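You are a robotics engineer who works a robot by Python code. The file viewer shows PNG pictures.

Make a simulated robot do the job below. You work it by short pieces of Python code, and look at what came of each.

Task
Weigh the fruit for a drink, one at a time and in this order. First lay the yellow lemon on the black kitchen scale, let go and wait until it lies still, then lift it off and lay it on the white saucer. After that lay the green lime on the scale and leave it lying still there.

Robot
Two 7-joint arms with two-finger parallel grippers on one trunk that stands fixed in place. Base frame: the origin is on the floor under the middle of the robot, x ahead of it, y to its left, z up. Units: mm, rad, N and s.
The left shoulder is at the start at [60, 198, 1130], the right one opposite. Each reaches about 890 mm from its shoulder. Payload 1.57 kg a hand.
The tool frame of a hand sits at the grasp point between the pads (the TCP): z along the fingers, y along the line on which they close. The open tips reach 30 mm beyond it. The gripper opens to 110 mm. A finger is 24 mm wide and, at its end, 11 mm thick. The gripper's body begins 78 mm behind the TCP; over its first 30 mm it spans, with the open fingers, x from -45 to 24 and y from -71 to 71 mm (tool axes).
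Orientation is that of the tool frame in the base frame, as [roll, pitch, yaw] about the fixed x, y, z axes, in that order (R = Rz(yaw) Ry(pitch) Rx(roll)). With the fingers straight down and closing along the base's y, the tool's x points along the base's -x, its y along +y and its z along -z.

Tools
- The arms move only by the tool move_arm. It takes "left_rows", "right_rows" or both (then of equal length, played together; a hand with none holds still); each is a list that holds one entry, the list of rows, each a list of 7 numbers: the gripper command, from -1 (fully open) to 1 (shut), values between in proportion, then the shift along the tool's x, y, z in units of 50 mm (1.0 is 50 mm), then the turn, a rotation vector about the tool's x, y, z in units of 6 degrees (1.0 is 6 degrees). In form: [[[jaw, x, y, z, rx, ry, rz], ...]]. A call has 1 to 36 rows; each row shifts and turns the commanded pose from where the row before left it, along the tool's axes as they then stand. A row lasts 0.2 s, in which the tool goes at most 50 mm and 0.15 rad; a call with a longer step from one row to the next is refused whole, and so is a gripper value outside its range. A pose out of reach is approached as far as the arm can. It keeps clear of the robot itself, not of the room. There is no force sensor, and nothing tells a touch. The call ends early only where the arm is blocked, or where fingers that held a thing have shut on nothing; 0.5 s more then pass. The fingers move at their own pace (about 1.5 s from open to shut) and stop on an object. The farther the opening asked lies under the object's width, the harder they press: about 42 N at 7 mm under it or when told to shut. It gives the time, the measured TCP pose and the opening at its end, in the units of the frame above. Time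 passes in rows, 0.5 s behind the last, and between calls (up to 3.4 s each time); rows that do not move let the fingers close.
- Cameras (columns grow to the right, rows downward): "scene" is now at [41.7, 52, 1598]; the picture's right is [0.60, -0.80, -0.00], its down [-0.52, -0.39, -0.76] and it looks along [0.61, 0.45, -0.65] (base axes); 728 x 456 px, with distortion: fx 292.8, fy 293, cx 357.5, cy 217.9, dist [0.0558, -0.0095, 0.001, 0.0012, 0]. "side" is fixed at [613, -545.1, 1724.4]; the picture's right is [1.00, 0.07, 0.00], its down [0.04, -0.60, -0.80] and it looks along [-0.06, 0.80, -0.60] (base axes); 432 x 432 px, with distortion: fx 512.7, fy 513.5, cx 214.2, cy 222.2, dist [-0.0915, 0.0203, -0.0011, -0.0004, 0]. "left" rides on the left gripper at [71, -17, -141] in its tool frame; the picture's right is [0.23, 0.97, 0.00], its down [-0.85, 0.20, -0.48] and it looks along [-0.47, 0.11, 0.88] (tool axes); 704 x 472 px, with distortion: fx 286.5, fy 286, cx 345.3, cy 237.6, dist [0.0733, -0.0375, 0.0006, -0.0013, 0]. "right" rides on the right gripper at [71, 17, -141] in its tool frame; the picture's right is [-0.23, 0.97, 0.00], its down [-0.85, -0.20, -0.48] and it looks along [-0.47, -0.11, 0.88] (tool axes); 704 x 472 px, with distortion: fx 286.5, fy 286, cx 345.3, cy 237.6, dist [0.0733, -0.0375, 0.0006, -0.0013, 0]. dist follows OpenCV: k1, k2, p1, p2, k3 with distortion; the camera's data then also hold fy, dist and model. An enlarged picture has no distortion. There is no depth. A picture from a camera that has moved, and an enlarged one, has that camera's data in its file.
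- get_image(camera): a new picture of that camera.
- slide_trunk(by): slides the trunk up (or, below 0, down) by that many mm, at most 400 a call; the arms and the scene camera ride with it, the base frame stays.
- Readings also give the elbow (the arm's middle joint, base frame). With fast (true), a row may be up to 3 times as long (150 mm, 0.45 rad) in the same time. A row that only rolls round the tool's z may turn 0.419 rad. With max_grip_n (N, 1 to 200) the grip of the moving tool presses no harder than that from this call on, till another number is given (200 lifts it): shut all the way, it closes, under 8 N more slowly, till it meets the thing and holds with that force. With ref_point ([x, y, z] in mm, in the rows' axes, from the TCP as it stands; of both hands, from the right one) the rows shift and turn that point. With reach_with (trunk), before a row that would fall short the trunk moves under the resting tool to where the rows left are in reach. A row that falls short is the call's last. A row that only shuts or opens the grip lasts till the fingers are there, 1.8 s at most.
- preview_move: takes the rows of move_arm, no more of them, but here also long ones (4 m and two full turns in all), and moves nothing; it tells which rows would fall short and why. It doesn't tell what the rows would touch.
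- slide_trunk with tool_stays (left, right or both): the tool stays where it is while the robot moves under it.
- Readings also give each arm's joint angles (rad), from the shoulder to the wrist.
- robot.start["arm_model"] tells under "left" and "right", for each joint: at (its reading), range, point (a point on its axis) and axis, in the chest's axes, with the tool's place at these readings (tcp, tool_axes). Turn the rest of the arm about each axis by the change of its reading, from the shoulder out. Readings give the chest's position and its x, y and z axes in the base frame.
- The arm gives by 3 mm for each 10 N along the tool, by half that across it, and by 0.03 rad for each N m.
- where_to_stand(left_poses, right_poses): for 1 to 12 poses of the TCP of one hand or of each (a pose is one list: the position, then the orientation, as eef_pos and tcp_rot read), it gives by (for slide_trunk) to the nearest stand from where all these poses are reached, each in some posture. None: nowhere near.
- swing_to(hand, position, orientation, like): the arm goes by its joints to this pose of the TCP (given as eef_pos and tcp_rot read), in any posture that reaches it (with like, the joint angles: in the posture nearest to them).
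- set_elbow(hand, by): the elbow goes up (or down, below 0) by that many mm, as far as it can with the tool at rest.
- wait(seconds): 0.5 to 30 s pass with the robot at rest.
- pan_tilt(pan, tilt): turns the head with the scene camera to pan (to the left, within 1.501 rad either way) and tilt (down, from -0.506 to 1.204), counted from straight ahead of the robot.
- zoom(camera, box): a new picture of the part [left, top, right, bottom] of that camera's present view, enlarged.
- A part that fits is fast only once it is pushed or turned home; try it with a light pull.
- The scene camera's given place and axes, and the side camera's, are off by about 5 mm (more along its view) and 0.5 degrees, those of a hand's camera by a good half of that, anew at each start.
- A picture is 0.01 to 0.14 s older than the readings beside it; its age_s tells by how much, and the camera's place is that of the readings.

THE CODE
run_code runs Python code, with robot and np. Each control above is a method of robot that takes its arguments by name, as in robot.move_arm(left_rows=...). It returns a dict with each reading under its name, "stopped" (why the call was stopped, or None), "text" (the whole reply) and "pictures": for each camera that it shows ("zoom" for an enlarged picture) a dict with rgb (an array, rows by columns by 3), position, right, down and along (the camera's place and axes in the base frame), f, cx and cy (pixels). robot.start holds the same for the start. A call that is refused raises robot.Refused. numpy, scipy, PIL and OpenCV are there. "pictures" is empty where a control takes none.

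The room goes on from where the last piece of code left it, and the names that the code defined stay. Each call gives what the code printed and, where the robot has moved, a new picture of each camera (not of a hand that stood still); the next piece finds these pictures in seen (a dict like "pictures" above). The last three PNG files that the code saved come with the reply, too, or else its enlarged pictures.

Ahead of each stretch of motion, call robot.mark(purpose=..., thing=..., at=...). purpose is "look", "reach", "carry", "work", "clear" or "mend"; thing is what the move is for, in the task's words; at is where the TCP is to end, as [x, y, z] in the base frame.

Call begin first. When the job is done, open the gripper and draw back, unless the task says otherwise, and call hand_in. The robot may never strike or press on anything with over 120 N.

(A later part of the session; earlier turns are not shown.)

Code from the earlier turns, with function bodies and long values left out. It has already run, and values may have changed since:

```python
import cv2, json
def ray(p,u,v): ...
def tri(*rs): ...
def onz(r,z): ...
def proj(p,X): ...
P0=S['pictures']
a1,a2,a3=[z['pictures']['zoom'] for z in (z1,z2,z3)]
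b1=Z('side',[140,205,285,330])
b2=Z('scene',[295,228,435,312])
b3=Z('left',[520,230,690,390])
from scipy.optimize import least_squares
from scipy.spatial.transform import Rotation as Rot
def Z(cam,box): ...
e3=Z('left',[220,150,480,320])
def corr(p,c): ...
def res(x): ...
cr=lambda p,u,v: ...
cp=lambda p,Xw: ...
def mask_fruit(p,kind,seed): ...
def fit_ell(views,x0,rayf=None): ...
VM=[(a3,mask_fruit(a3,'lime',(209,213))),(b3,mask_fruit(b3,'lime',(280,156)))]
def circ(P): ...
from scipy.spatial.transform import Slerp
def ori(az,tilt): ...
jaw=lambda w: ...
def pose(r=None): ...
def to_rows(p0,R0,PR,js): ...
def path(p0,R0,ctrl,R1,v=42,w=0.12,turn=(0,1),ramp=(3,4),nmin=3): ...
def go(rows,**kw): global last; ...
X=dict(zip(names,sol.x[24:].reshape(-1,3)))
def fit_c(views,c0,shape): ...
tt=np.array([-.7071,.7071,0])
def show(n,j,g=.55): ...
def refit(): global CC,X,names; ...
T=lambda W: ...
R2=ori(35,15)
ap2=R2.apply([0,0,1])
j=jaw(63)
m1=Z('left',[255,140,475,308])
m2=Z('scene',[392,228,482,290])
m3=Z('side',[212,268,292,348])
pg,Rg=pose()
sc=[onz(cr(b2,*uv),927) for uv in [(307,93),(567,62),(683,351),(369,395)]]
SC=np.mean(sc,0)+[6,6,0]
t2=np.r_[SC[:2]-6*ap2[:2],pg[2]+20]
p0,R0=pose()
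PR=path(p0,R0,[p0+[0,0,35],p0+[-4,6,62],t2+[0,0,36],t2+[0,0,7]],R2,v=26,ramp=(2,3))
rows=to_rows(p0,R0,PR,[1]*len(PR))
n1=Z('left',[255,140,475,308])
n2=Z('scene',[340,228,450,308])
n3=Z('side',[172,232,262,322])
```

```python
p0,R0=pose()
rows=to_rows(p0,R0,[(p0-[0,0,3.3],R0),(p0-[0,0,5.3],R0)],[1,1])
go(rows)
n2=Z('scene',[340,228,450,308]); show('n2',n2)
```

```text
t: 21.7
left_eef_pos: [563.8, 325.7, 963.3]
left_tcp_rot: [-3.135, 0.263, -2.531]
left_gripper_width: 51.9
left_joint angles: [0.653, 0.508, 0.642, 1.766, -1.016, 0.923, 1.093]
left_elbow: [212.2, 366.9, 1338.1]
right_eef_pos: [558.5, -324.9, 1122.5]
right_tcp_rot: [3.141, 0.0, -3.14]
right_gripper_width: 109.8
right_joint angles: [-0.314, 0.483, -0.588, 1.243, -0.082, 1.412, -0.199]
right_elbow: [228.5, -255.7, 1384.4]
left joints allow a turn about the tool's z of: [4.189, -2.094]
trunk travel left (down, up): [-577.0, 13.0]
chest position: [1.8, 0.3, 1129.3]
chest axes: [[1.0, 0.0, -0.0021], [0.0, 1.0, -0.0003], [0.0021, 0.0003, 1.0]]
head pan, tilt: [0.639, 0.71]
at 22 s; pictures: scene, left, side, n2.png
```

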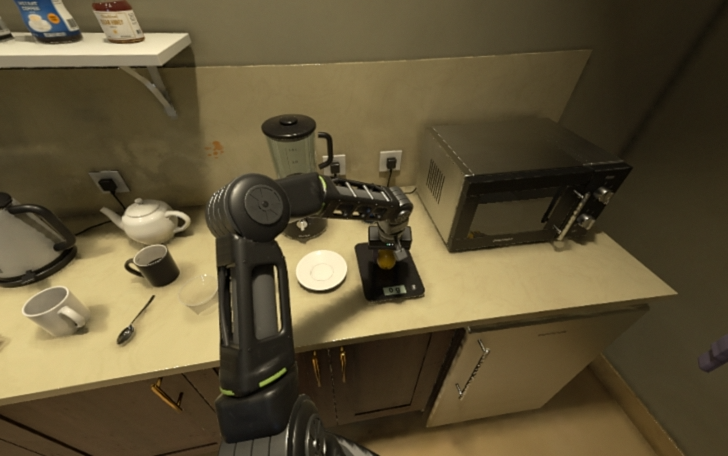

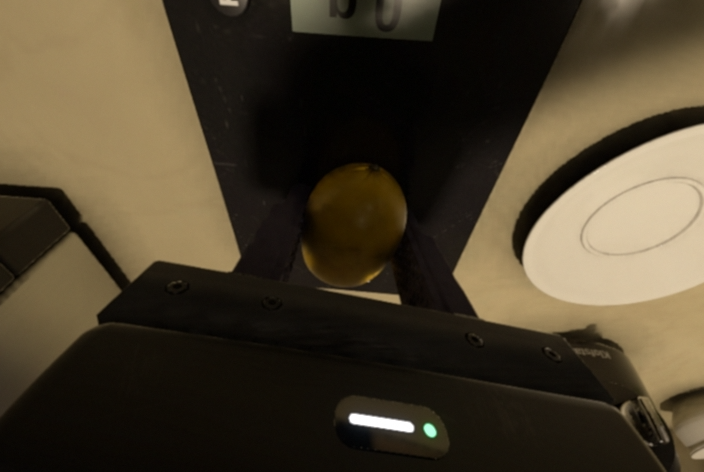

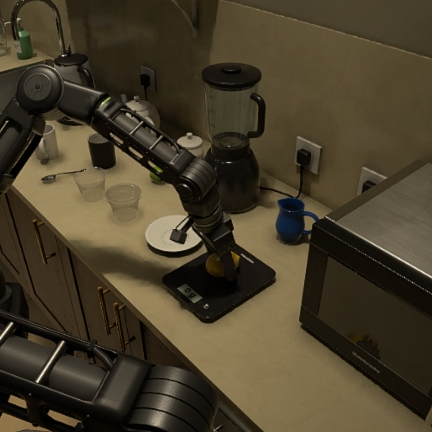

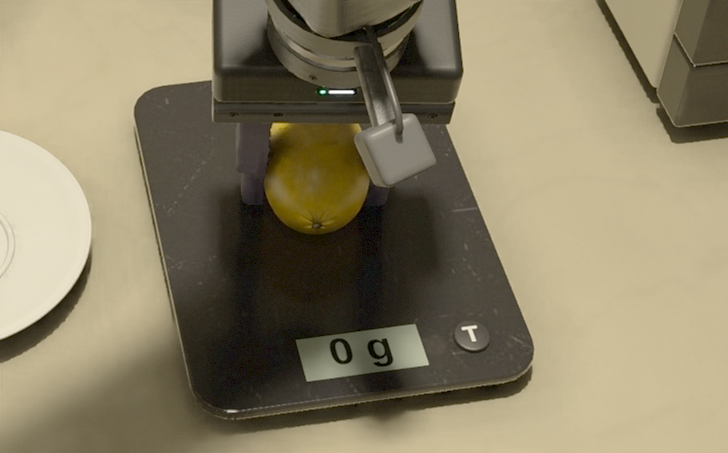

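```python
p0,R0=pose()
go(to_rows(p0,R0,[(p0-[0,0,2.0],R0)],[1]))
o1=Z('scene',[340,228,450,308]); show('o1',o1)
pp,Rp=pose()
robot.mark(purpose='clear',thing='yellow lemon',at=pp.round(1).tolist())
go([[jaw(86),0,0,0,0,0,0]])
o2=Z('scene',[340,228,450,308]); show('o2',o2)
o3=Z('left',[255,140,475,308]); show('o3',o3)
```

```text
t: 22.3
left_eef_pos: [563.6, 325.6, 960.6]
left_tcp_rot: [-3.135, 0.263, -2.531]
left_gripper_width: 51.9
left_joint angles: [0.649, 0.513, 0.639, 1.766, -1.021, 0.92, 1.096]
left_elbow: [215.0, 368.5, 1337.9]
right_eef_pos: [558.5, -324.9, 1122.5]
right_tcp_rot: [3.141, 0.0, -3.14]
right_gripper_width: 109.8
right_joint angles: [-0.314, 0.483, -0.588, 1.243, -0.082, 1.412, -0.199]
right_elbow: [228.5, -255.7, 1384.4]
left joints allow a turn about the tool's z of: [4.189, -2.094]
trunk travel left (down, up): [-577.0, 13.0]
chest position: [1.8, 0.3, 1129.3]
chest axes: [[1.0, 0.0, -0.0021], [0.0, 1.0, -0.0003], [0.0021, 0.0003, 1.0]]
head pan, tilt: [0.639, 0.71]
t: 23.5
left_eef_pos: [563.9, 325.1, 960.9]
left_tcp_rot: [-3.135, 0.261, -2.531]
left_gripper_width: 85.9
left_joint angles: [0.649, 0.515, 0.639, 1.765, -1.021, 0.923, 1.096]
left_elbow: [215.0, 368.5, 1337.9]
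right_eef_pos: [558.4, -324.9, 1122.4]
right_tcp_rot: [3.141, 0.0, -3.14]
right_gripper_width: 109.8
right_joint angles: [-0.314, 0.483, -0.588, 1.241, -0.082, 1.412, -0.199]
right_elbow: [228.5, -255.7, 1384.4]
left joints allow a turn about the tool's z of: [4.189, -2.094]
trunk travel left (down, up): [-577.0, 13.0]
chest position: [1.7, 0.2, 1129.3]
chest axes: [[1.0, 0.0, -0.002], [0.0, 1.0, -0.0002], [0.002, 0.0002, 1.0]]
head pan, tilt: [0.639, 0.71]
at 24 s; pictures: scene, left, side, o1.png, o2.png, o3.png
```

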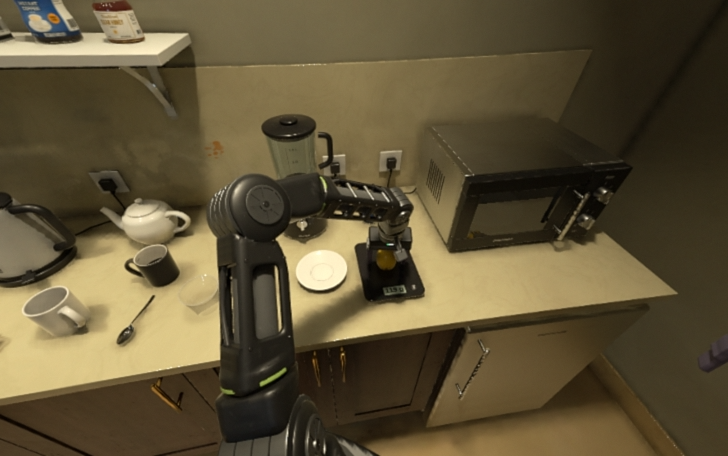

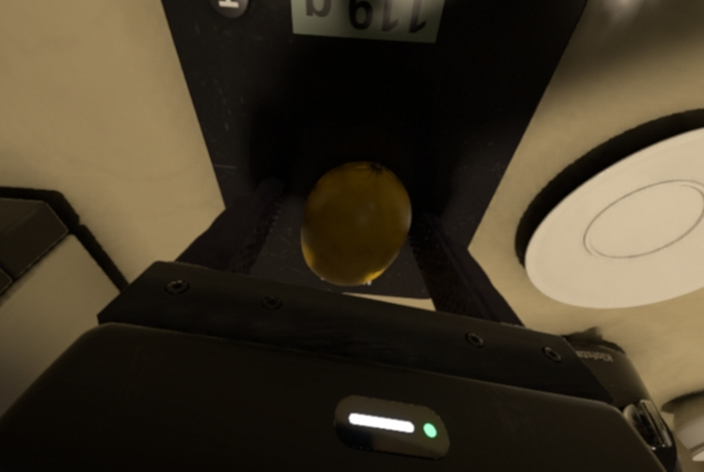

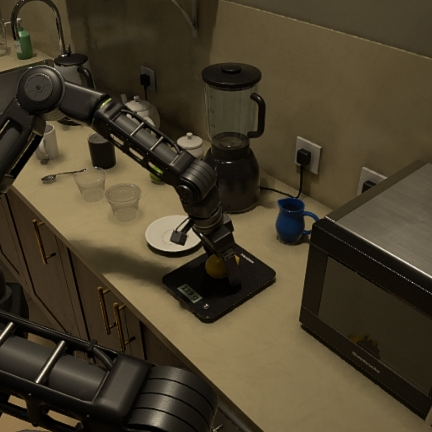

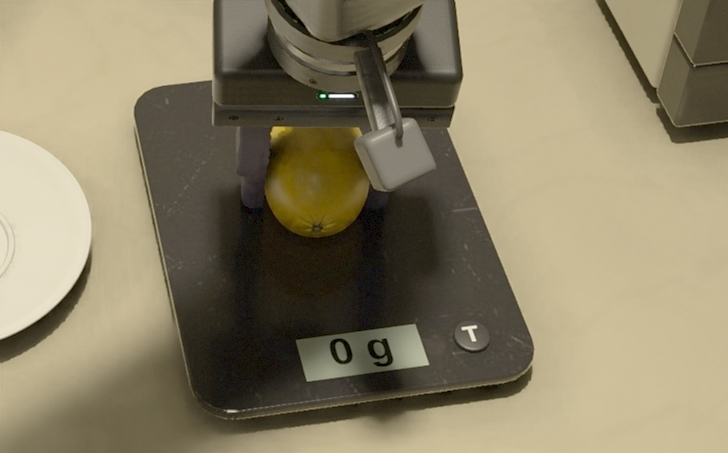

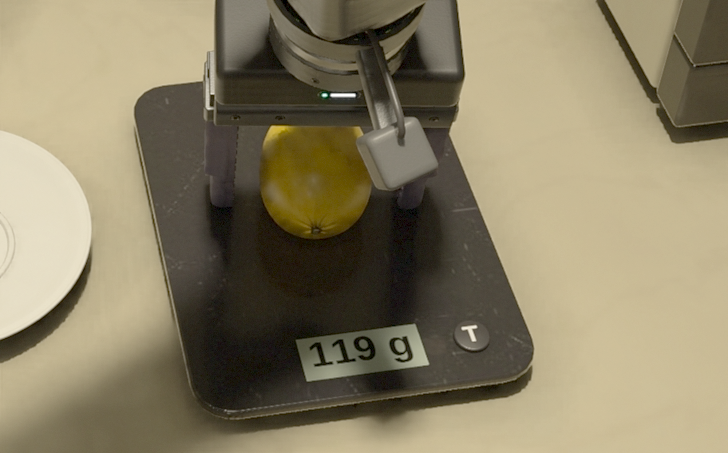

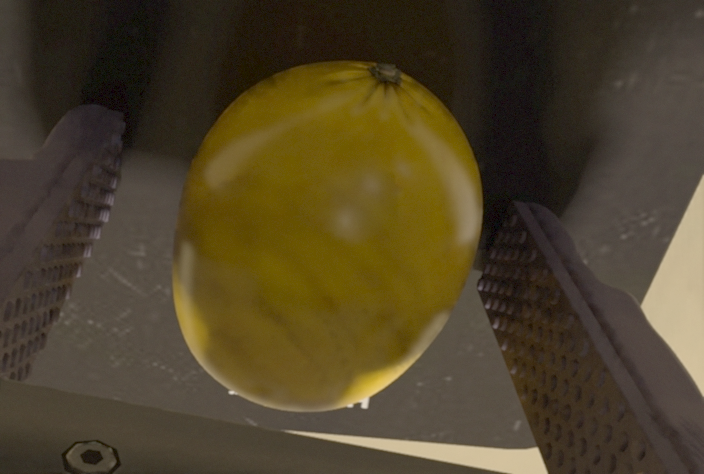

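```python
p0,R0=pose()
up=p0-58*R0.apply([0,0,1])
robot.mark(purpose='clear',thing='yellow lemon',at=up.round(1).tolist())
PR=path(p0,R0,[up],R0,v=24,ramp=(2,2))
go(to_rows(p0,R0,PR,[jaw(86)]*len(PR)))
q0=Z('left',[260,120,460,254])
last=robot.wait(seconds=3)
q1=Z('left',[260,120,460,254]); show('q1',np.hstack([q0['rgb'],q1['rgb']]))
q2=Z('scene',[290,228,450,328]); show('q2',q2)
q3=Z('left',[470,100,704,310]); show('q3',q3,1)
```

```text
t: 24.7
left_eef_pos: [552.8, 315.7, 1017.6]
left_tcp_rot: [-3.135, 0.263, -2.531]
left_gripper_width: 85.9
left_joint angles: [0.677, 0.4, 0.724, 1.775, -0.916, 1.009, 1.042]
left_elbow: [187.9, 360.2, 1358.5]
right_eef_pos: [558.4, -325.1, 1122.4]
right_tcp_rot: [3.141, -0.002, -3.14]
right_gripper_width: 109.8
right_joint angles: [-0.312, 0.485, -0.588, 1.241, -0.082, 1.412, -0.201]
right_elbow: [228.5, -255.7, 1384.4]
left joints allow a turn about the tool's z of: [4.189, -2.094]
trunk travel left (down, up): [-577.0, 13.0]
chest position: [1.6, 0.1, 1129.4]
chest axes: [[1.0, 0.0, -0.0018], [0.0, 1.0, -0.0001], [0.0018, 0.0001, 1.0]]
head pan, tilt: [0.639, 0.71]
at 28 s; pictures: scene, left, side, q1.png, q2.png, q3.png
```

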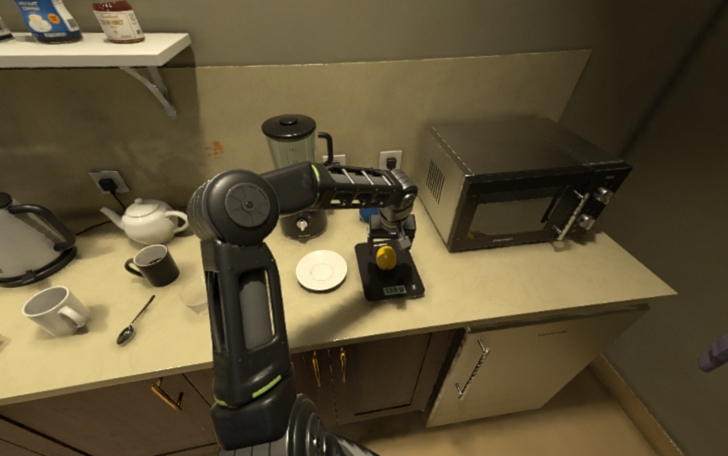

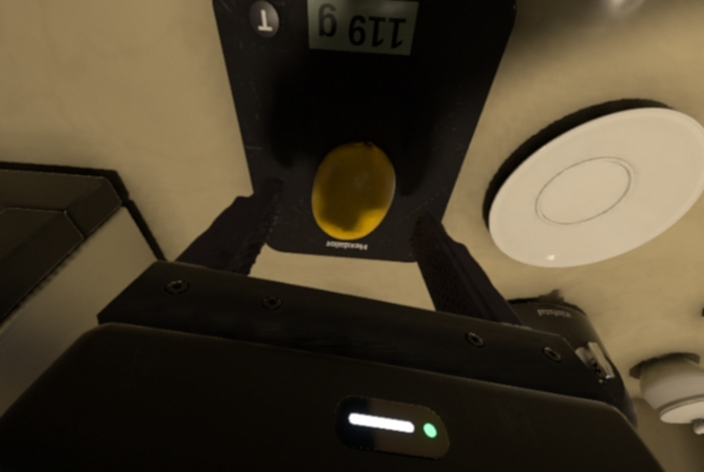

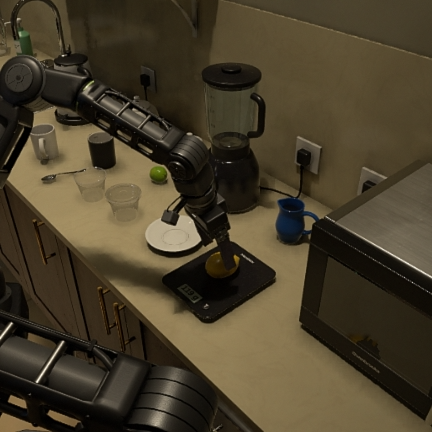

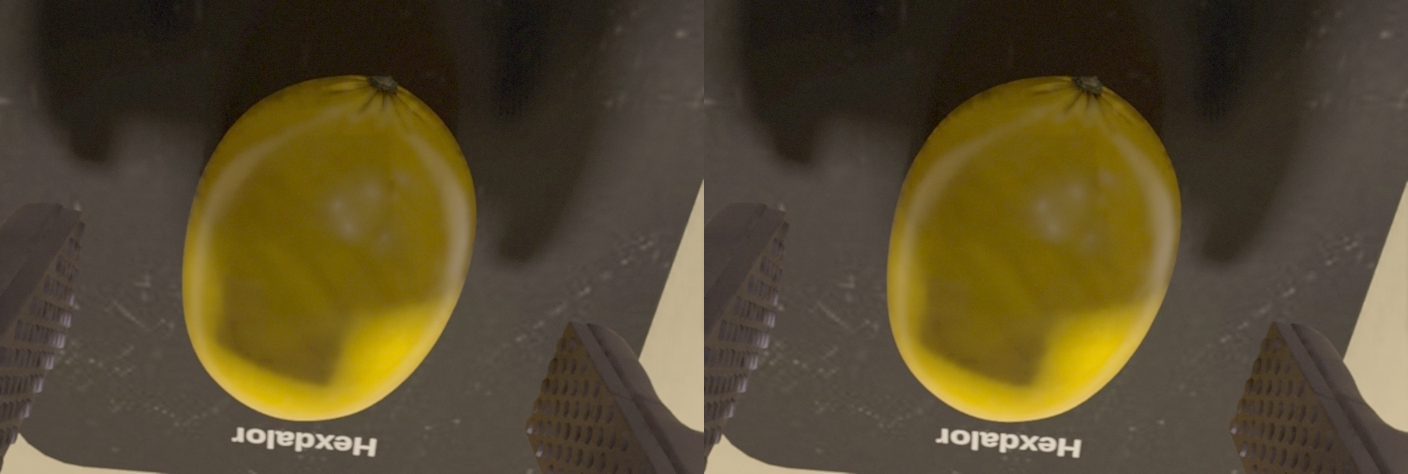

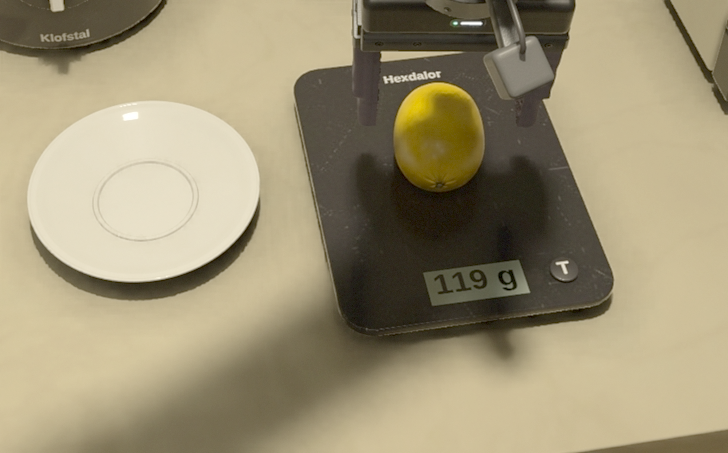

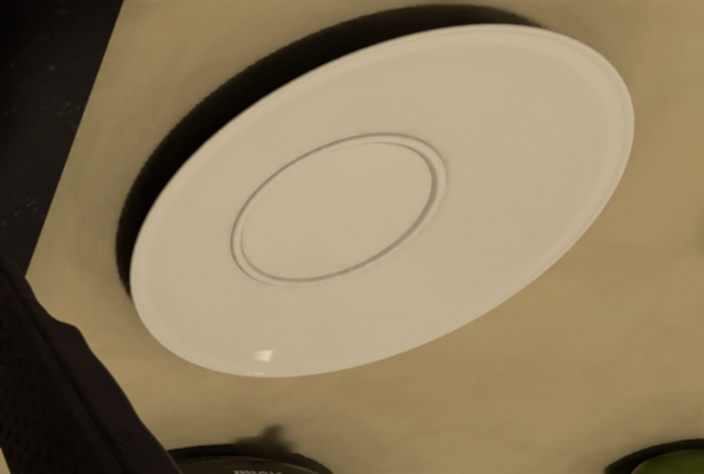

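```python
def fit_circle(views,x0):
    R_=[cr(p,*uv) for p,c in views for uv in c]
    def f(x): return [np.linalg.norm((o+d*(x[2]-o[2])/d[2])[:2]-x[:2])-x[3] for o,d in R_]
    s=least_squares(f,x0); return s.x.round(1),np.sqrt(np.mean(s.fun**2)).round(2)
print('rim',fit_circle([(q3,[(130,280),(160,196),(260,99),(380,43),(495,24),(590,48),(634,125),(590,228),(480,317),(380,360),(270,377),(175,355)]),(q2,[(27,200),(150,100),(260,185),(135,282)]),(b1,[(17,115),(105,60),(191,110),(105,167)]),(e3,[(279,382),(420,273),(558,385),(543,433)])],[438,470,928,74]))
print('ring',fit_circle([(q3,[(231,243),(290,161),(385,132),(446,180),(385,256),(285,286)]),(q2,[(93,202),(147,161),(198,198),(143,241)]),(b1,[(65,124),(105,101),(145,124),(105,149)]),(e3,[(354,378),(418,326),(479,372)])],[438,470,913,34]))
p,R=pose()
qc=np.array([(350,76),(290,87),(240,120),(205,170),(187,230),(183,290),(195,355),(235,403),(305,422),(370,405),(425,355),(463,285),(477,215),(468,155),(445,115),(420,94)])
c,e=fit_c([(q1,qc)],[565,326,955],[38.9,28.9,35,0]); print(c,T(c),e)
print([T(onz(cr(q1,*uv),954)).tolist() for uv in qc])
print('stem',tri(cr(q1,385,84),cr(q2,439,184)))
print(cp(q1,X['logo']),T(pp))
```

```text
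rim (array([438.5, 469.9, 930.4,  74.5]), np.float64(0.81))
ring (array([438.6, 470.1, 915.6,  33.9]), np.float64(0.98))
[563.7 327.4 958.1] [-0.4  2.1 60.8] 0.7
[[36.7, -2.4, 55.1], [31.9, -12.6, 56.5], [23.4, -20.4, 58.8], [11.5, -25.2, 62.0], [-2.8, -26.6, 65.8], [-17.8, -25.2, 69.8], [-34.7, -19.9, 74.3], [-46.3, -8.2, 77.3], [-47.6, 9.4, 77.5], [-38.1, 22.9, 74.9], [-20.6, 30.7, 70.2], [-0.7, 32.5, 64.9], [15.8, 29.6, 60.5], [27.4, 23.5, 57.4], [33.9, 16.7, 55.7], [36.6, 11.0, 55.1]]
stem (array([531.2, 306.5, 956.2]), [0.4, 0.4])
[[300.04323245 440.54719593]] [ 0.   0.7 58.1]
at 28 s; pictures: none, as the robot has not moved
```

```python
p0,R0=pose()
g3=p0+R0.apply([-1.0,1.6,55.8])
PR=path(p0,R0,[g3],R0,v=20,ramp=(2,3))
robot.mark(purpose='reach',thing='yellow lemon',at=g3.round(1).tolist())
go(to_rows(p0,R0,PR,[jaw(76)]*len(PR))+[[1,0,0,0,0,0,0]]); print(g3)
r1=Z('left',[255,140,475,308]); show('r1',r1)
r2=Z('scene',[340,228,450,308]); show('r2',r2)
r3=Z('side',[172,232,262,322]); show('r3',r3)
```

```text
t: 30.2
left_eef_pos: [563.2, 326.9, 965.4]
left_tcp_rot: [-3.14, 0.256, -2.53]
left_gripper_width: 52.8
left_joint angles: [0.653, 0.508, 0.642, 1.765, -1.014, 0.932, 1.089]
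left_elbow: [210.0, 369.4, 1337.8]
right_eef_pos: [558.5, -324.9, 1122.4]
right_tcp_rot: [3.141, 0.0, -3.14]
right_gripper_width: 109.8
right_joint angles: [-0.314, 0.483, -0.588, 1.243, -0.082, 1.412, -0.199]
right_elbow: [228.5, -255.7, 1384.4]
left joints allow a turn about the tool's z of: [4.189, -2.094]
trunk travel left (down, up): [-577.0, 13.0]
chest position: [1.8, 0.2, 1129.4]
chest axes: [[1.0, 0.0, -0.002], [0.0, 1.0, -0.0002], [0.002, 0.0002, 1.0]]
head pan, tilt: [0.639, 0.71]
[563.38433803 326.62050296 963.03883871]
at 30 s; pictures: scene, left, side, r1.png, r2.png, r3.png
```

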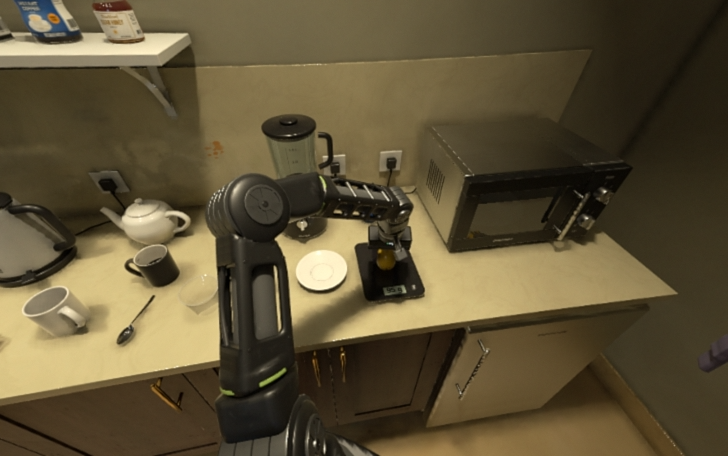

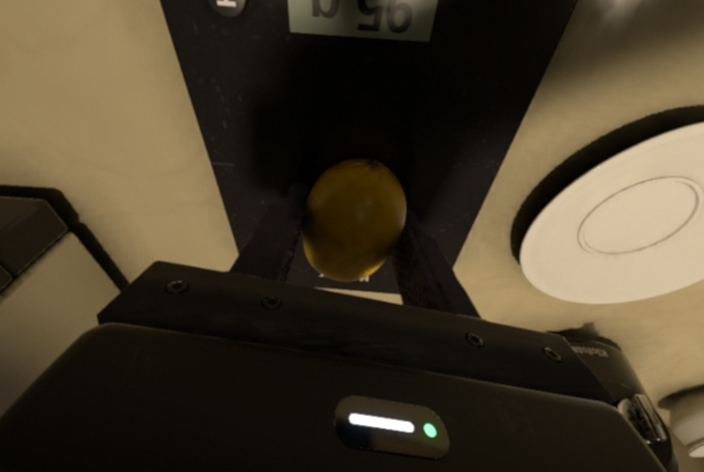

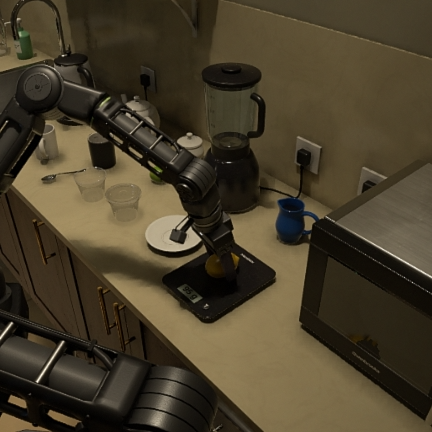

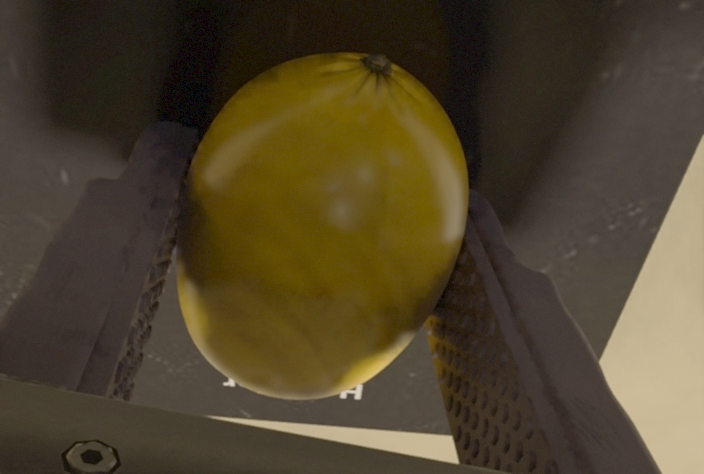

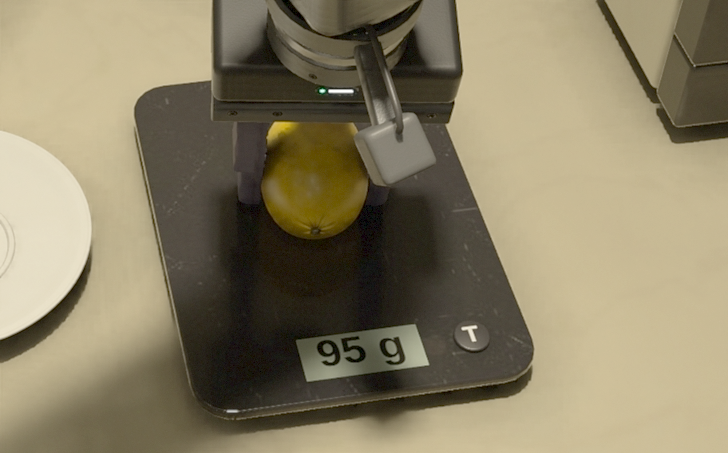

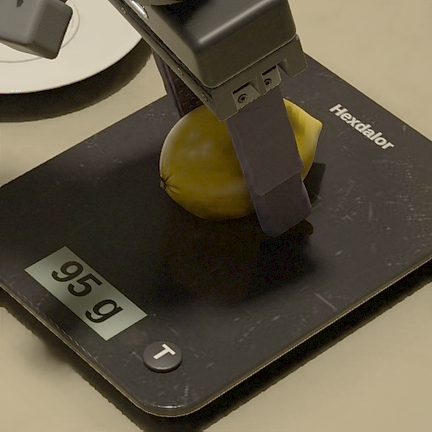

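```python
pg,Rg=pose()
SA=np.array([438.6,470,914.])
t3=np.r_[SA[:2]-12*ap2[:2],pg[2]-12.5]
robot.mark(purpose='carry',thing='yellow lemon',at=t3.round(1).tolist())
go(to_rows(pg,Rg,[(pg+[0,0,4],Rg),(pg+[0,0,11],Rg)],[1,1]))
s1=Z('left',[255,140,475,308])
def shift(A,B,box=(345,40,410,105)):
    x0,y0,x1,y1=box; t=A['rgb'][y0:y1,x0:x1]; m=cv2.matchTemplate(B['rgb'],t,cv2.TM_CCOEFF_NORMED); _,v,_,l=cv2.minMaxLoc(m); return l[0]-x0,l[1]-y0,round(v,2)
print(shift(r1,s1)); show('s1',np.hstack([r1['rgb'],s1['rgb']]))
```

```text
t: 31.0
left_eef_pos: [563.5, 326.1, 975.8]
left_tcp_rot: [-3.14, 0.256, -2.53]
left_gripper_width: 51.8
left_joint angles: [0.651, 0.49, 0.653, 1.756, -0.991, 0.949, 1.072]
left_elbow: [210.1, 366.7, 1341.1]
right_eef_pos: [558.5, -324.9, 1122.5]
right_tcp_rot: [3.141, 0.0, -3.14]
right_gripper_width: 109.8
right_joint angles: [-0.314, 0.483, -0.588, 1.243, -0.082, 1.412, -0.199]
right_elbow: [228.5, -255.7, 1384.4]
left joints allow a turn about the tool's z of: [4.189, -2.094]
trunk travel left (down, up): [-577.0, 13.0]
chest position: [1.8, 0.2, 1129.4]
chest axes: [[1.0, 0.0, -0.0021], [0.0, 1.0, -0.0002], [0.0021, 0.0002, 1.0]]
head pan, tilt: [0.639, 0.71]
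(0, 0, 0.99)
at 31 s; pictures: scene, left, side, s1.png
```

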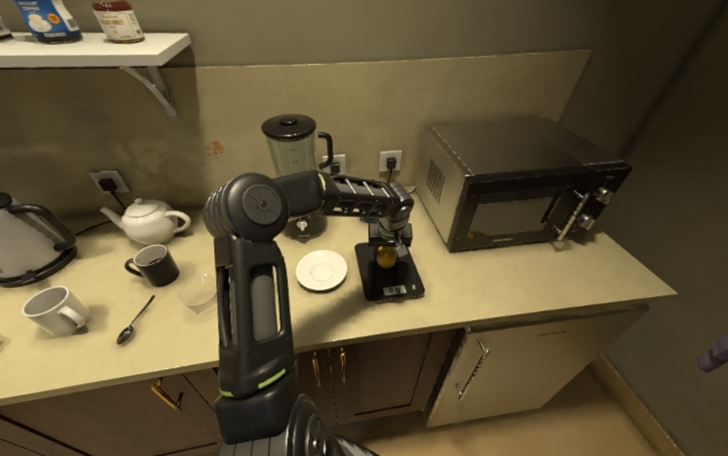

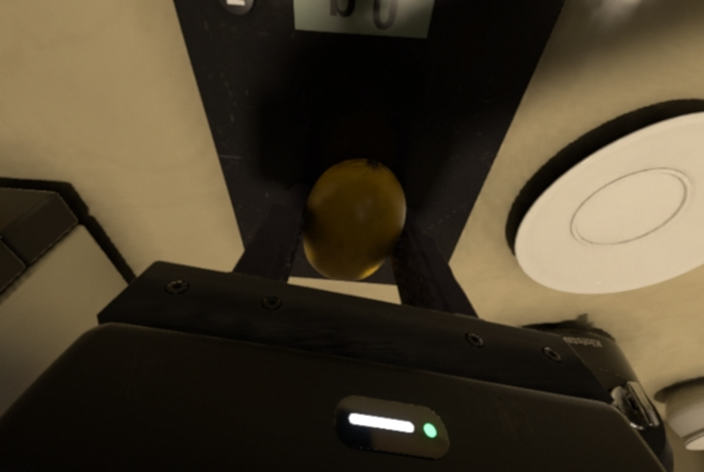

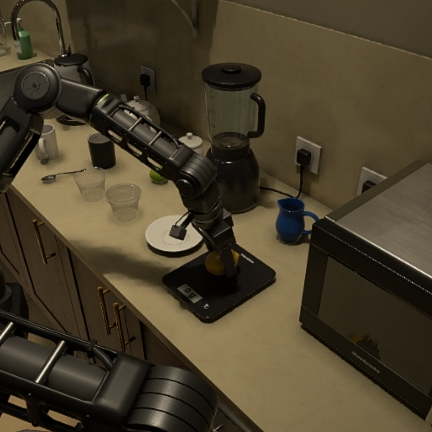

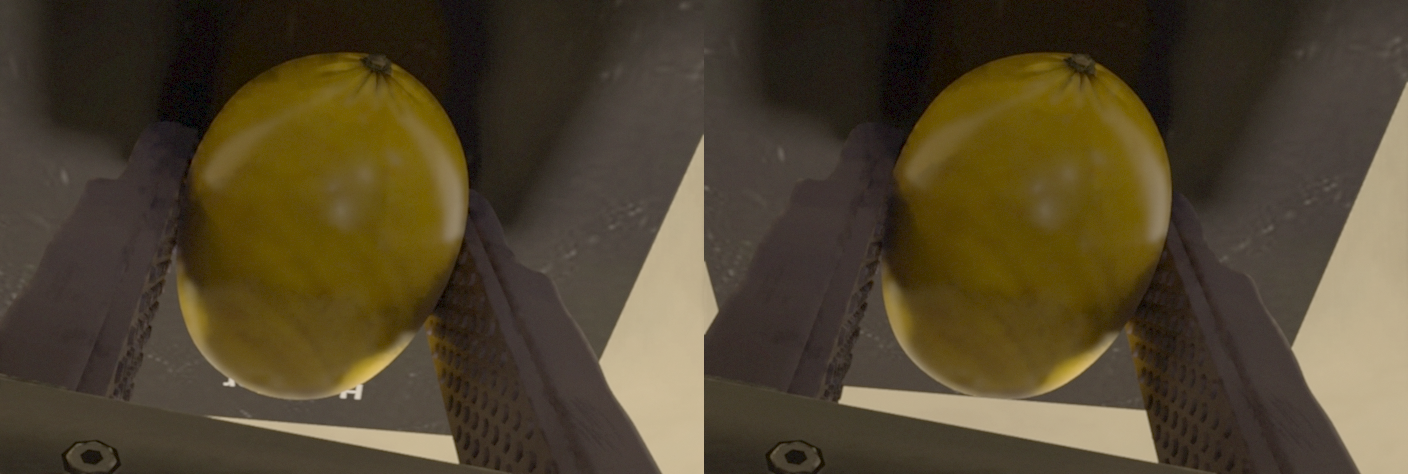

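```python
p0,R0=pose()
PR=path(p0,R0,[p0+[-10,12,30],t3+[0,0,58],t3+[0,0,8]],R0,v=27,ramp=(3,3))
print([p_.round().tolist() for p_,_ in PR])
go(to_rows(p0,R0,PR,[1]*len(PR))); print(t3)
u1=Z('left',[255,140,475,308]); print(shift(r1,u1))
u0=Z('left',[200,70,510,310]); show('u0',u0,.8)
u2=Z('scene',[270,232,380,308]); show('u2',u2,.8)
u3=Z('side',[135,185,215,265]); show('u3',u3,.7)
```

```text
[[561.0, 330.0, 981.0], [549.0, 342.0, 989.0], [532.0, 361.0, 995.0], [515.0, 381.0, 998.0], [497.0, 401.0, 998.0], [479.0, 421.0, 997.0], [461.0, 440.0, 992.0], [445.0, 458.0, 982.0], [437.0, 467.0, 968.0], [436.0, 468.0, 961.0]]
t: 33.4
left_eef_pos: [436.4, 469.3, 960.0]
left_tcp_rot: [-3.141, 0.253, -2.529]
left_gripper_width: 51.8
left_joint angles: [1.122, 0.18, 0.618, 2.012, -0.709, 0.646, 0.543]
left_elbow: [115.2, 362.9, 1387.5]
right_eef_pos: [559.8, -325.4, 1121.0]
right_tcp_rot: [3.141, 0.0, -3.14]
right_gripper_width: 109.8
right_joint angles: [-0.312, 0.485, -0.588, 1.241, -0.082, 1.412, -0.201]
right_elbow: [228.5, -255.7, 1384.4]
left joints allow a turn about the tool's z of: [3.84, -2.443]
trunk travel left (down, up): [-577.0, 13.0]
chest position: [1.3, 0.5, 1129.6]
chest axes: [[1.0, 0.0, -0.0016], [0.0, 1.0, -0.0004], [0.0016, 0.0004, 1.0]]
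head pan, tilt: [0.639, 0.71]
[436.0558542  468.21856993 952.9       ]
(174, 163, 0.77)
at 33 s; pictures: scene, left, side, u0.png, u2.png, u3.png
```

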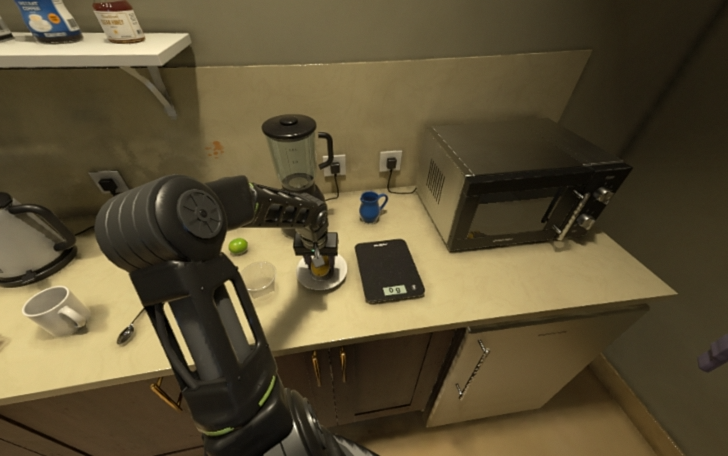

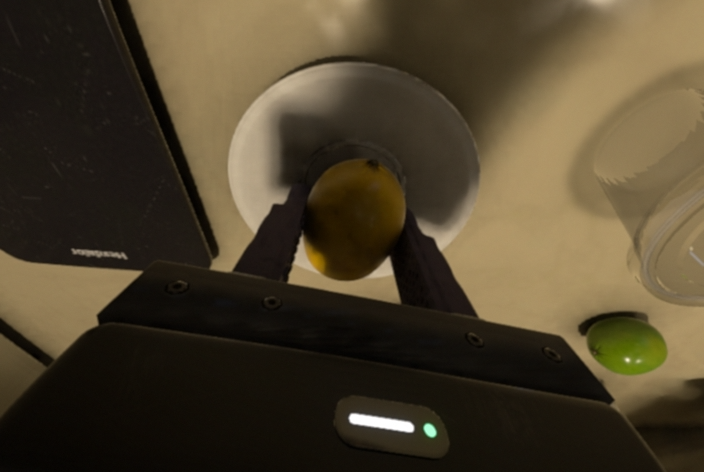

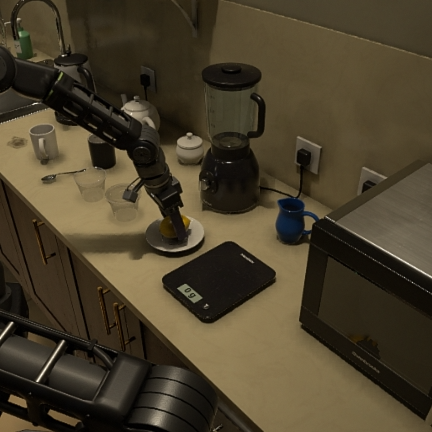

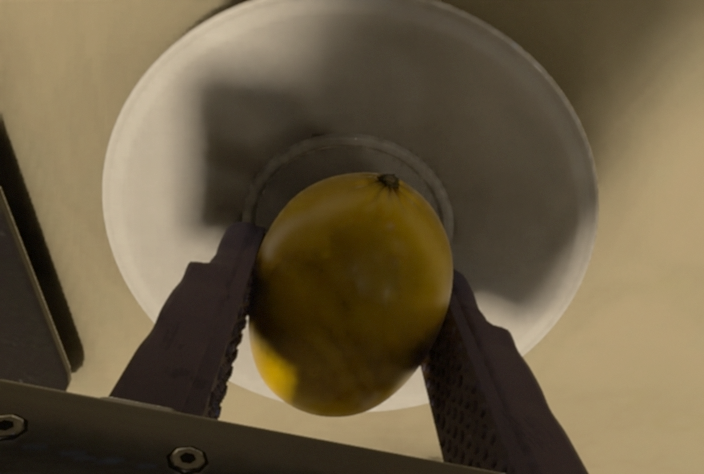

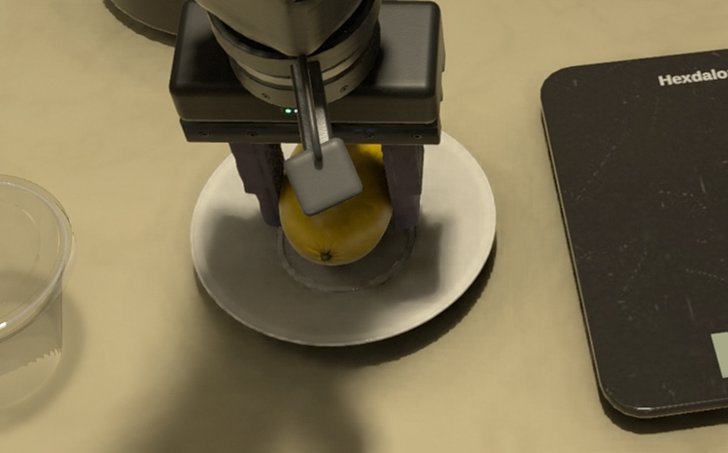

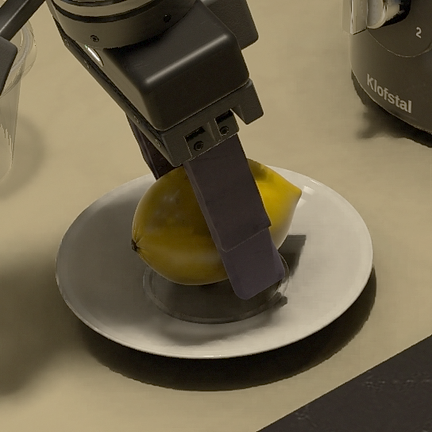

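```python
p0,R0=pose()
go(to_rows(p0,R0,[(p0-[0,0,4.5],R0),(p0-[0,0,7.5],R0)],[1,1]))
pp,Rp=pose()
robot.mark(purpose='clear',thing='yellow lemon',at=(pp-60*ap2).round(1).tolist())
go([[jaw(72),0,0,0,0,0,0]])
v0=Z('left',[200,70,510,310]); show('v0',v0,.8)
v1=Z('left',[550,290,704,400]); show('v1',v1,.8)
v3=Z('side',[135,185,215,265]); show('v3',v3,.7)
```

```text
t: 34.0
left_eef_pos: [435.9, 470.9, 953.1]
left_tcp_rot: [-3.138, 0.258, -2.532]
left_gripper_width: 51.8
left_joint angles: [1.115, 0.194, 0.607, 2.018, -0.735, 0.628, 0.564]
left_elbow: [116.8, 364.8, 1383.4]
right_eef_pos: [559.7, -325.5, 1121.1]
right_tcp_rot: [3.141, 0.0, -3.14]
right_gripper_width: 109.8
right_joint angles: [-0.312, 0.485, -0.588, 1.241, -0.082, 1.412, -0.201]
right_elbow: [228.5, -255.7, 1384.4]
left joints allow a turn about the tool's z of: [3.84, -2.443]
trunk travel left (down, up): [-577.0, 13.0]
chest position: [1.8, 1.8, 1128.7]
chest axes: [[1.0, 0.0, -0.0015], [0.0, 1.0, -0.0004], [0.0015, 0.0004, 1.0]]
head pan, tilt: [0.639, 0.71]
t: 35.0
left_eef_pos: [435.7, 469.2, 953.0]
left_tcp_rot: [-3.138, 0.258, -2.532]
left_gripper_width: 71.8
left_joint angles: [1.114, 0.194, 0.607, 2.018, -0.737, 0.63, 0.565]
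left_elbow: [118.7, 365.2, 1383.3]
right_eef_pos: [559.7, -325.7, 1120.9]
right_tcp_rot: [3.141, 0.0, -3.14]
right_gripper_width: 109.8
right_joint angles: [-0.312, 0.485, -0.588, 1.239, -0.082, 1.412, -0.201]
right_elbow: [228.6, -257.0, 1385.6]
left joints allow a turn about the tool's z of: [3.84, -2.443]
trunk travel left (down, up): [-577.0, 13.0]
chest position: [1.8, 1.6, 1128.7]
chest axes: [[1.0, 0.0, -0.0015], [0.0, 1.0, -0.0003], [0.0015, 0.0003, 1.0]]
head pan, tilt: [0.639, 0.71]
at 35 s; pictures: scene, left, side, v0.png, v1.png, v3.png
```

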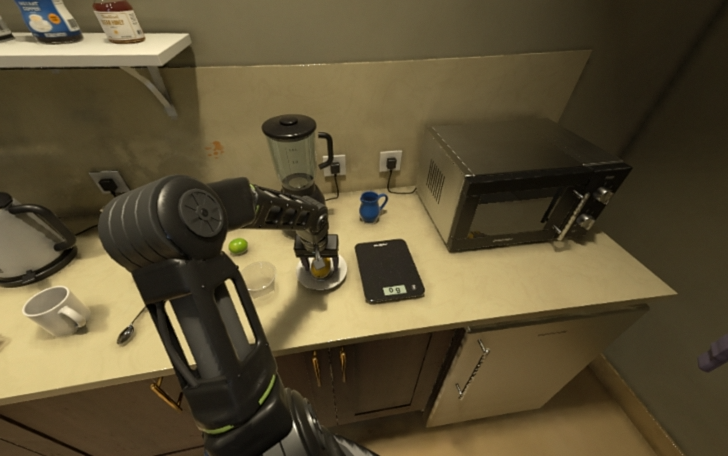

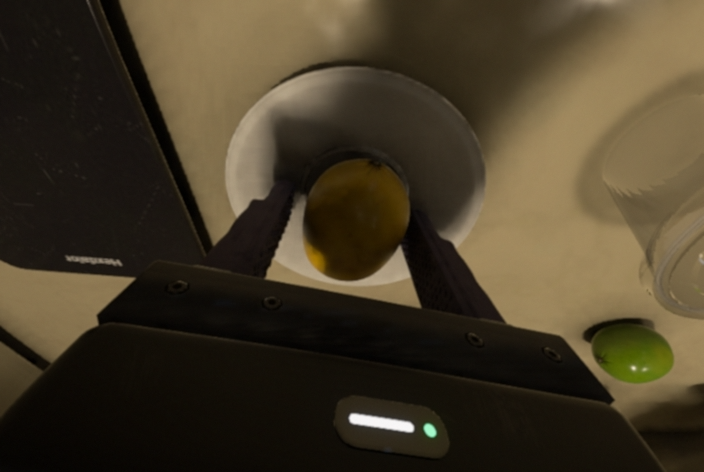

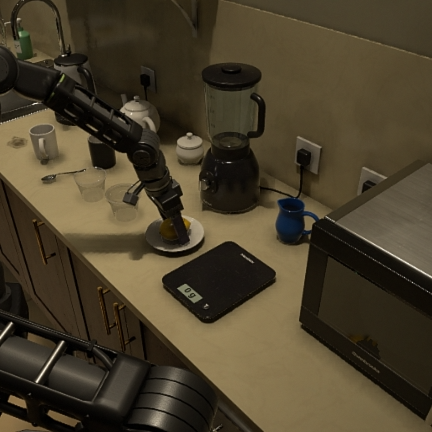

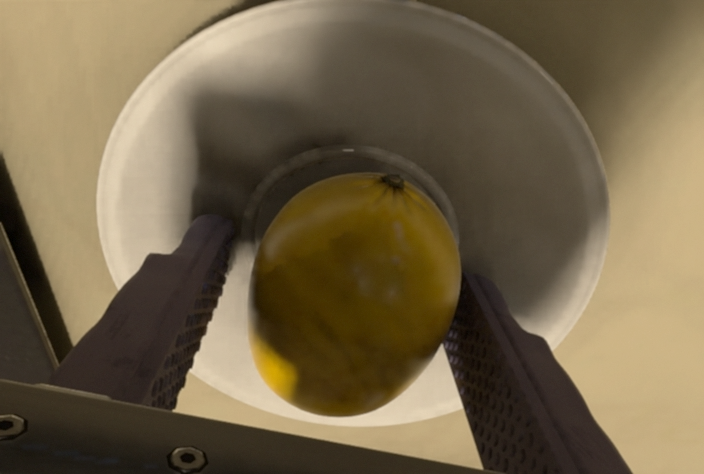

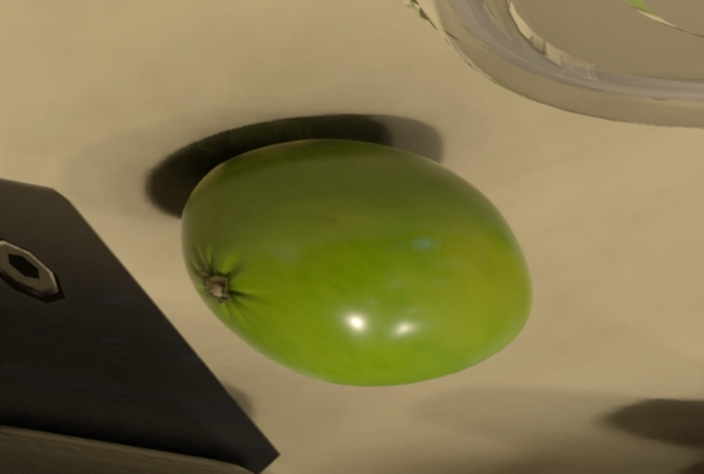

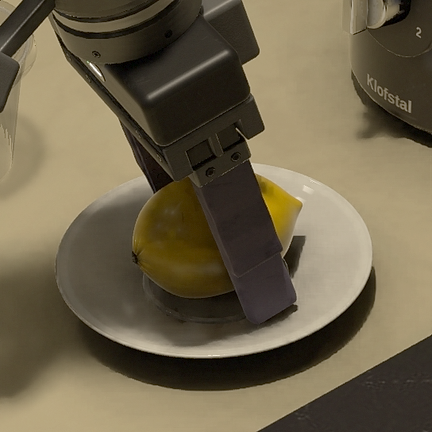

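```python
VM2=VM+[(v1,mask_fruit(v1,'lime',(350,260)))]
eM=fit_ell(VM2,[351,746,930,30,25,-40,0]); print(eM)
print(tri(cr(a3,243,219),cr(b3,228,197),cr(v1,217,287)),cp(v1,X['limestem']))
LI=eM[0][:3]
def ori2(az,tilt,roll): return ori(az,tilt)*Rot.from_euler('x',roll,degrees=True)
p0,R0=pose()
for az,tilt,roll in [(-41,0,0),(-41,-8,0),(-41,-15,0),(-45,-8,-2),(-45,-12,-3),(139,0,0),(135,10,0)]:
    Rr=ori2(az,tilt,roll); a=Rr.apply([0,0,1]); g=LI-11*a
    mid=Slerp([0,1],Rot.concatenate([R0,Rr]))(.5)
    PR=[(p0-70*ap2,R0),(np.array([385,600,1045.]),mid),(g-60*a,Rr),(g,Rr)]
    print(az,tilt,roll,a.round(2),robot.preview_move(left_rows=[to_rows(p0,R0,PR,[jaw(72)]*4)])['text'])
```

```text
(array([353.4, 741.7, 932.4,  28. ,  23.8, -40.2, -13.2]), np.float64(0.53))
(array([375.9, 724.5, 939.4]), [0.2, 0.4, 0.3]) [[216.84206608 288.74287918]]
-41 0 0 [ 0.  0. -1.] every row is in reach
-41 -8 0 [-0.11  0.09 -0.99] every row is in reach
-41 -15 0 [-0.2   0.17 -0.97] every row is in reach
-45 -8 -2 [-0.07  0.12 -0.99] every row is in reach
-45 -12 -3 [-0.11  0.18 -0.98] every row is in reach
139 0 0 [ 0.  0. -1.] every row is in reach
135 10 0 [-0.12  0.12 -0.98] every row is in reach
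at 35 s; pictures: scene, side
```

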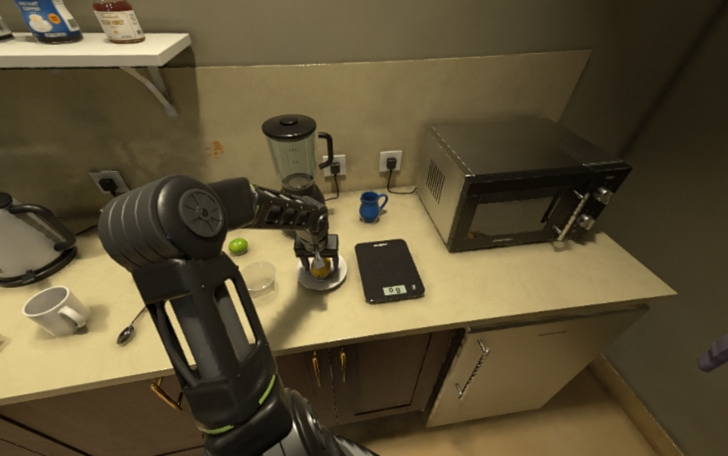

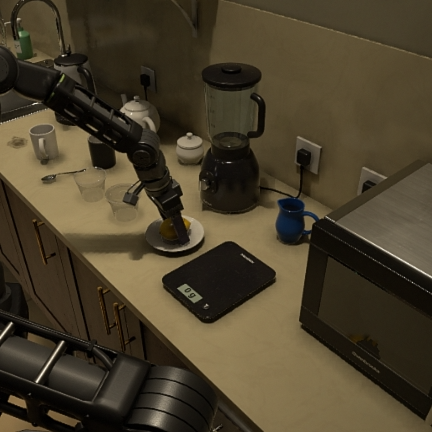

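```python
nn=np.array([.7071,.7071,0]); o,d=cr(P0['scene'],190,43); W=o+d*(1031-o@nn)/(d@nn); print('shelf rear',W.round(), 'front',onz(cr(P0['scene'],160,66),W[2]))
assert W[2]>1360
R4=ori(-41,0); g4=LI+[0,0,10.5]; pre4=g4+[0,0,50]
p0,R0=pose()
PR=path(p0,R0,[p0-55*ap2,p0-115*ap2+[0,10,0],pre4+[0,0,62],pre4],R4,v=40,w=.135,turn=(.13,.92),ramp=(3,4))
rows=to_rows(p0,R0,PR,[jaw(72)]*len(PR))
print(len(rows),[p_.round().tolist() for p_,_ in PR])
pv=robot.preview_move(left_rows=[rows])['text']; print(pv)
assert pv.startswith('every row')
robot.mark(purpose='reach',thing='green lime',at=g4.round(1).tolist())
go(rows); print(pre4)
w1=Z('left',[260,120,460,254]); show('w1',w1)
w2=Z('side',[120,125,200,205]); show('w2',w2)
```

```text
shelf rear [ 515.  943. 1440.] front [ 346.   767.9 1440.4]
19 [[434.0, 468.0, 959.0], [431.0, 466.0, 975.0], [426.0, 466.0, 996.0], [419.0, 472.0, 1017.0], [413.0, 487.0, 1033.0], [406.0, 508.0, 1042.0], [401.0, 529.0, 1047.0], [395.0, 552.0, 1050.0], [390.0, 574.0, 1052.0], [385.0, 596.0, 1053.0], [380.0, 619.0, 1052.0], [375.0, 641.0, 1051.0], [370.0, 664.0, 1048.0], [365.0, 686.0, 1043.0], [361.0, 707.0, 1036.0], [357.0, 726.0, 1024.0], [354.0, 738.0, 1010.0], [353.0, 741.0, 997.0], [353.0, 742.0, 993.0]]
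every row is in reach
t: 39.9
left_eef_pos: [354.5, 742.0, 991.2]
left_tcp_rot: [3.142, 0.004, 2.425]
left_gripper_width: 71.9
left_joint angles: [0.997, 0.709, -0.052, 0.749, -0.141, 1.384, -1.742]
left_elbow: [181.8, 450.8, 1259.2]
right_eef_pos: [559.8, -324.9, 1121.2]
right_tcp_rot: [-3.14, 0.0, -3.14]
right_gripper_width: 109.8
right_joint angles: [-0.312, 0.485, -0.588, 1.243, -0.082, 1.41, -0.201]
right_elbow: [227.0, -259.1, 1385.5]
left joints allow a turn about the tool's z of: [1.396, -4.887]
trunk travel left (down, up): [-577.0, 13.0]
chest position: [0.9, 0.4, 1129.8]
chest axes: [[1.0, 0.0, -0.0016], [0.0, 1.0, -0.001], [0.0016, 0.001, 1.0]]
head pan, tilt: [0.639, 0.71]
[353.4 741.7 992.9]
at 40 s; pictures: scene, left, side, w1.png, w2.png
```

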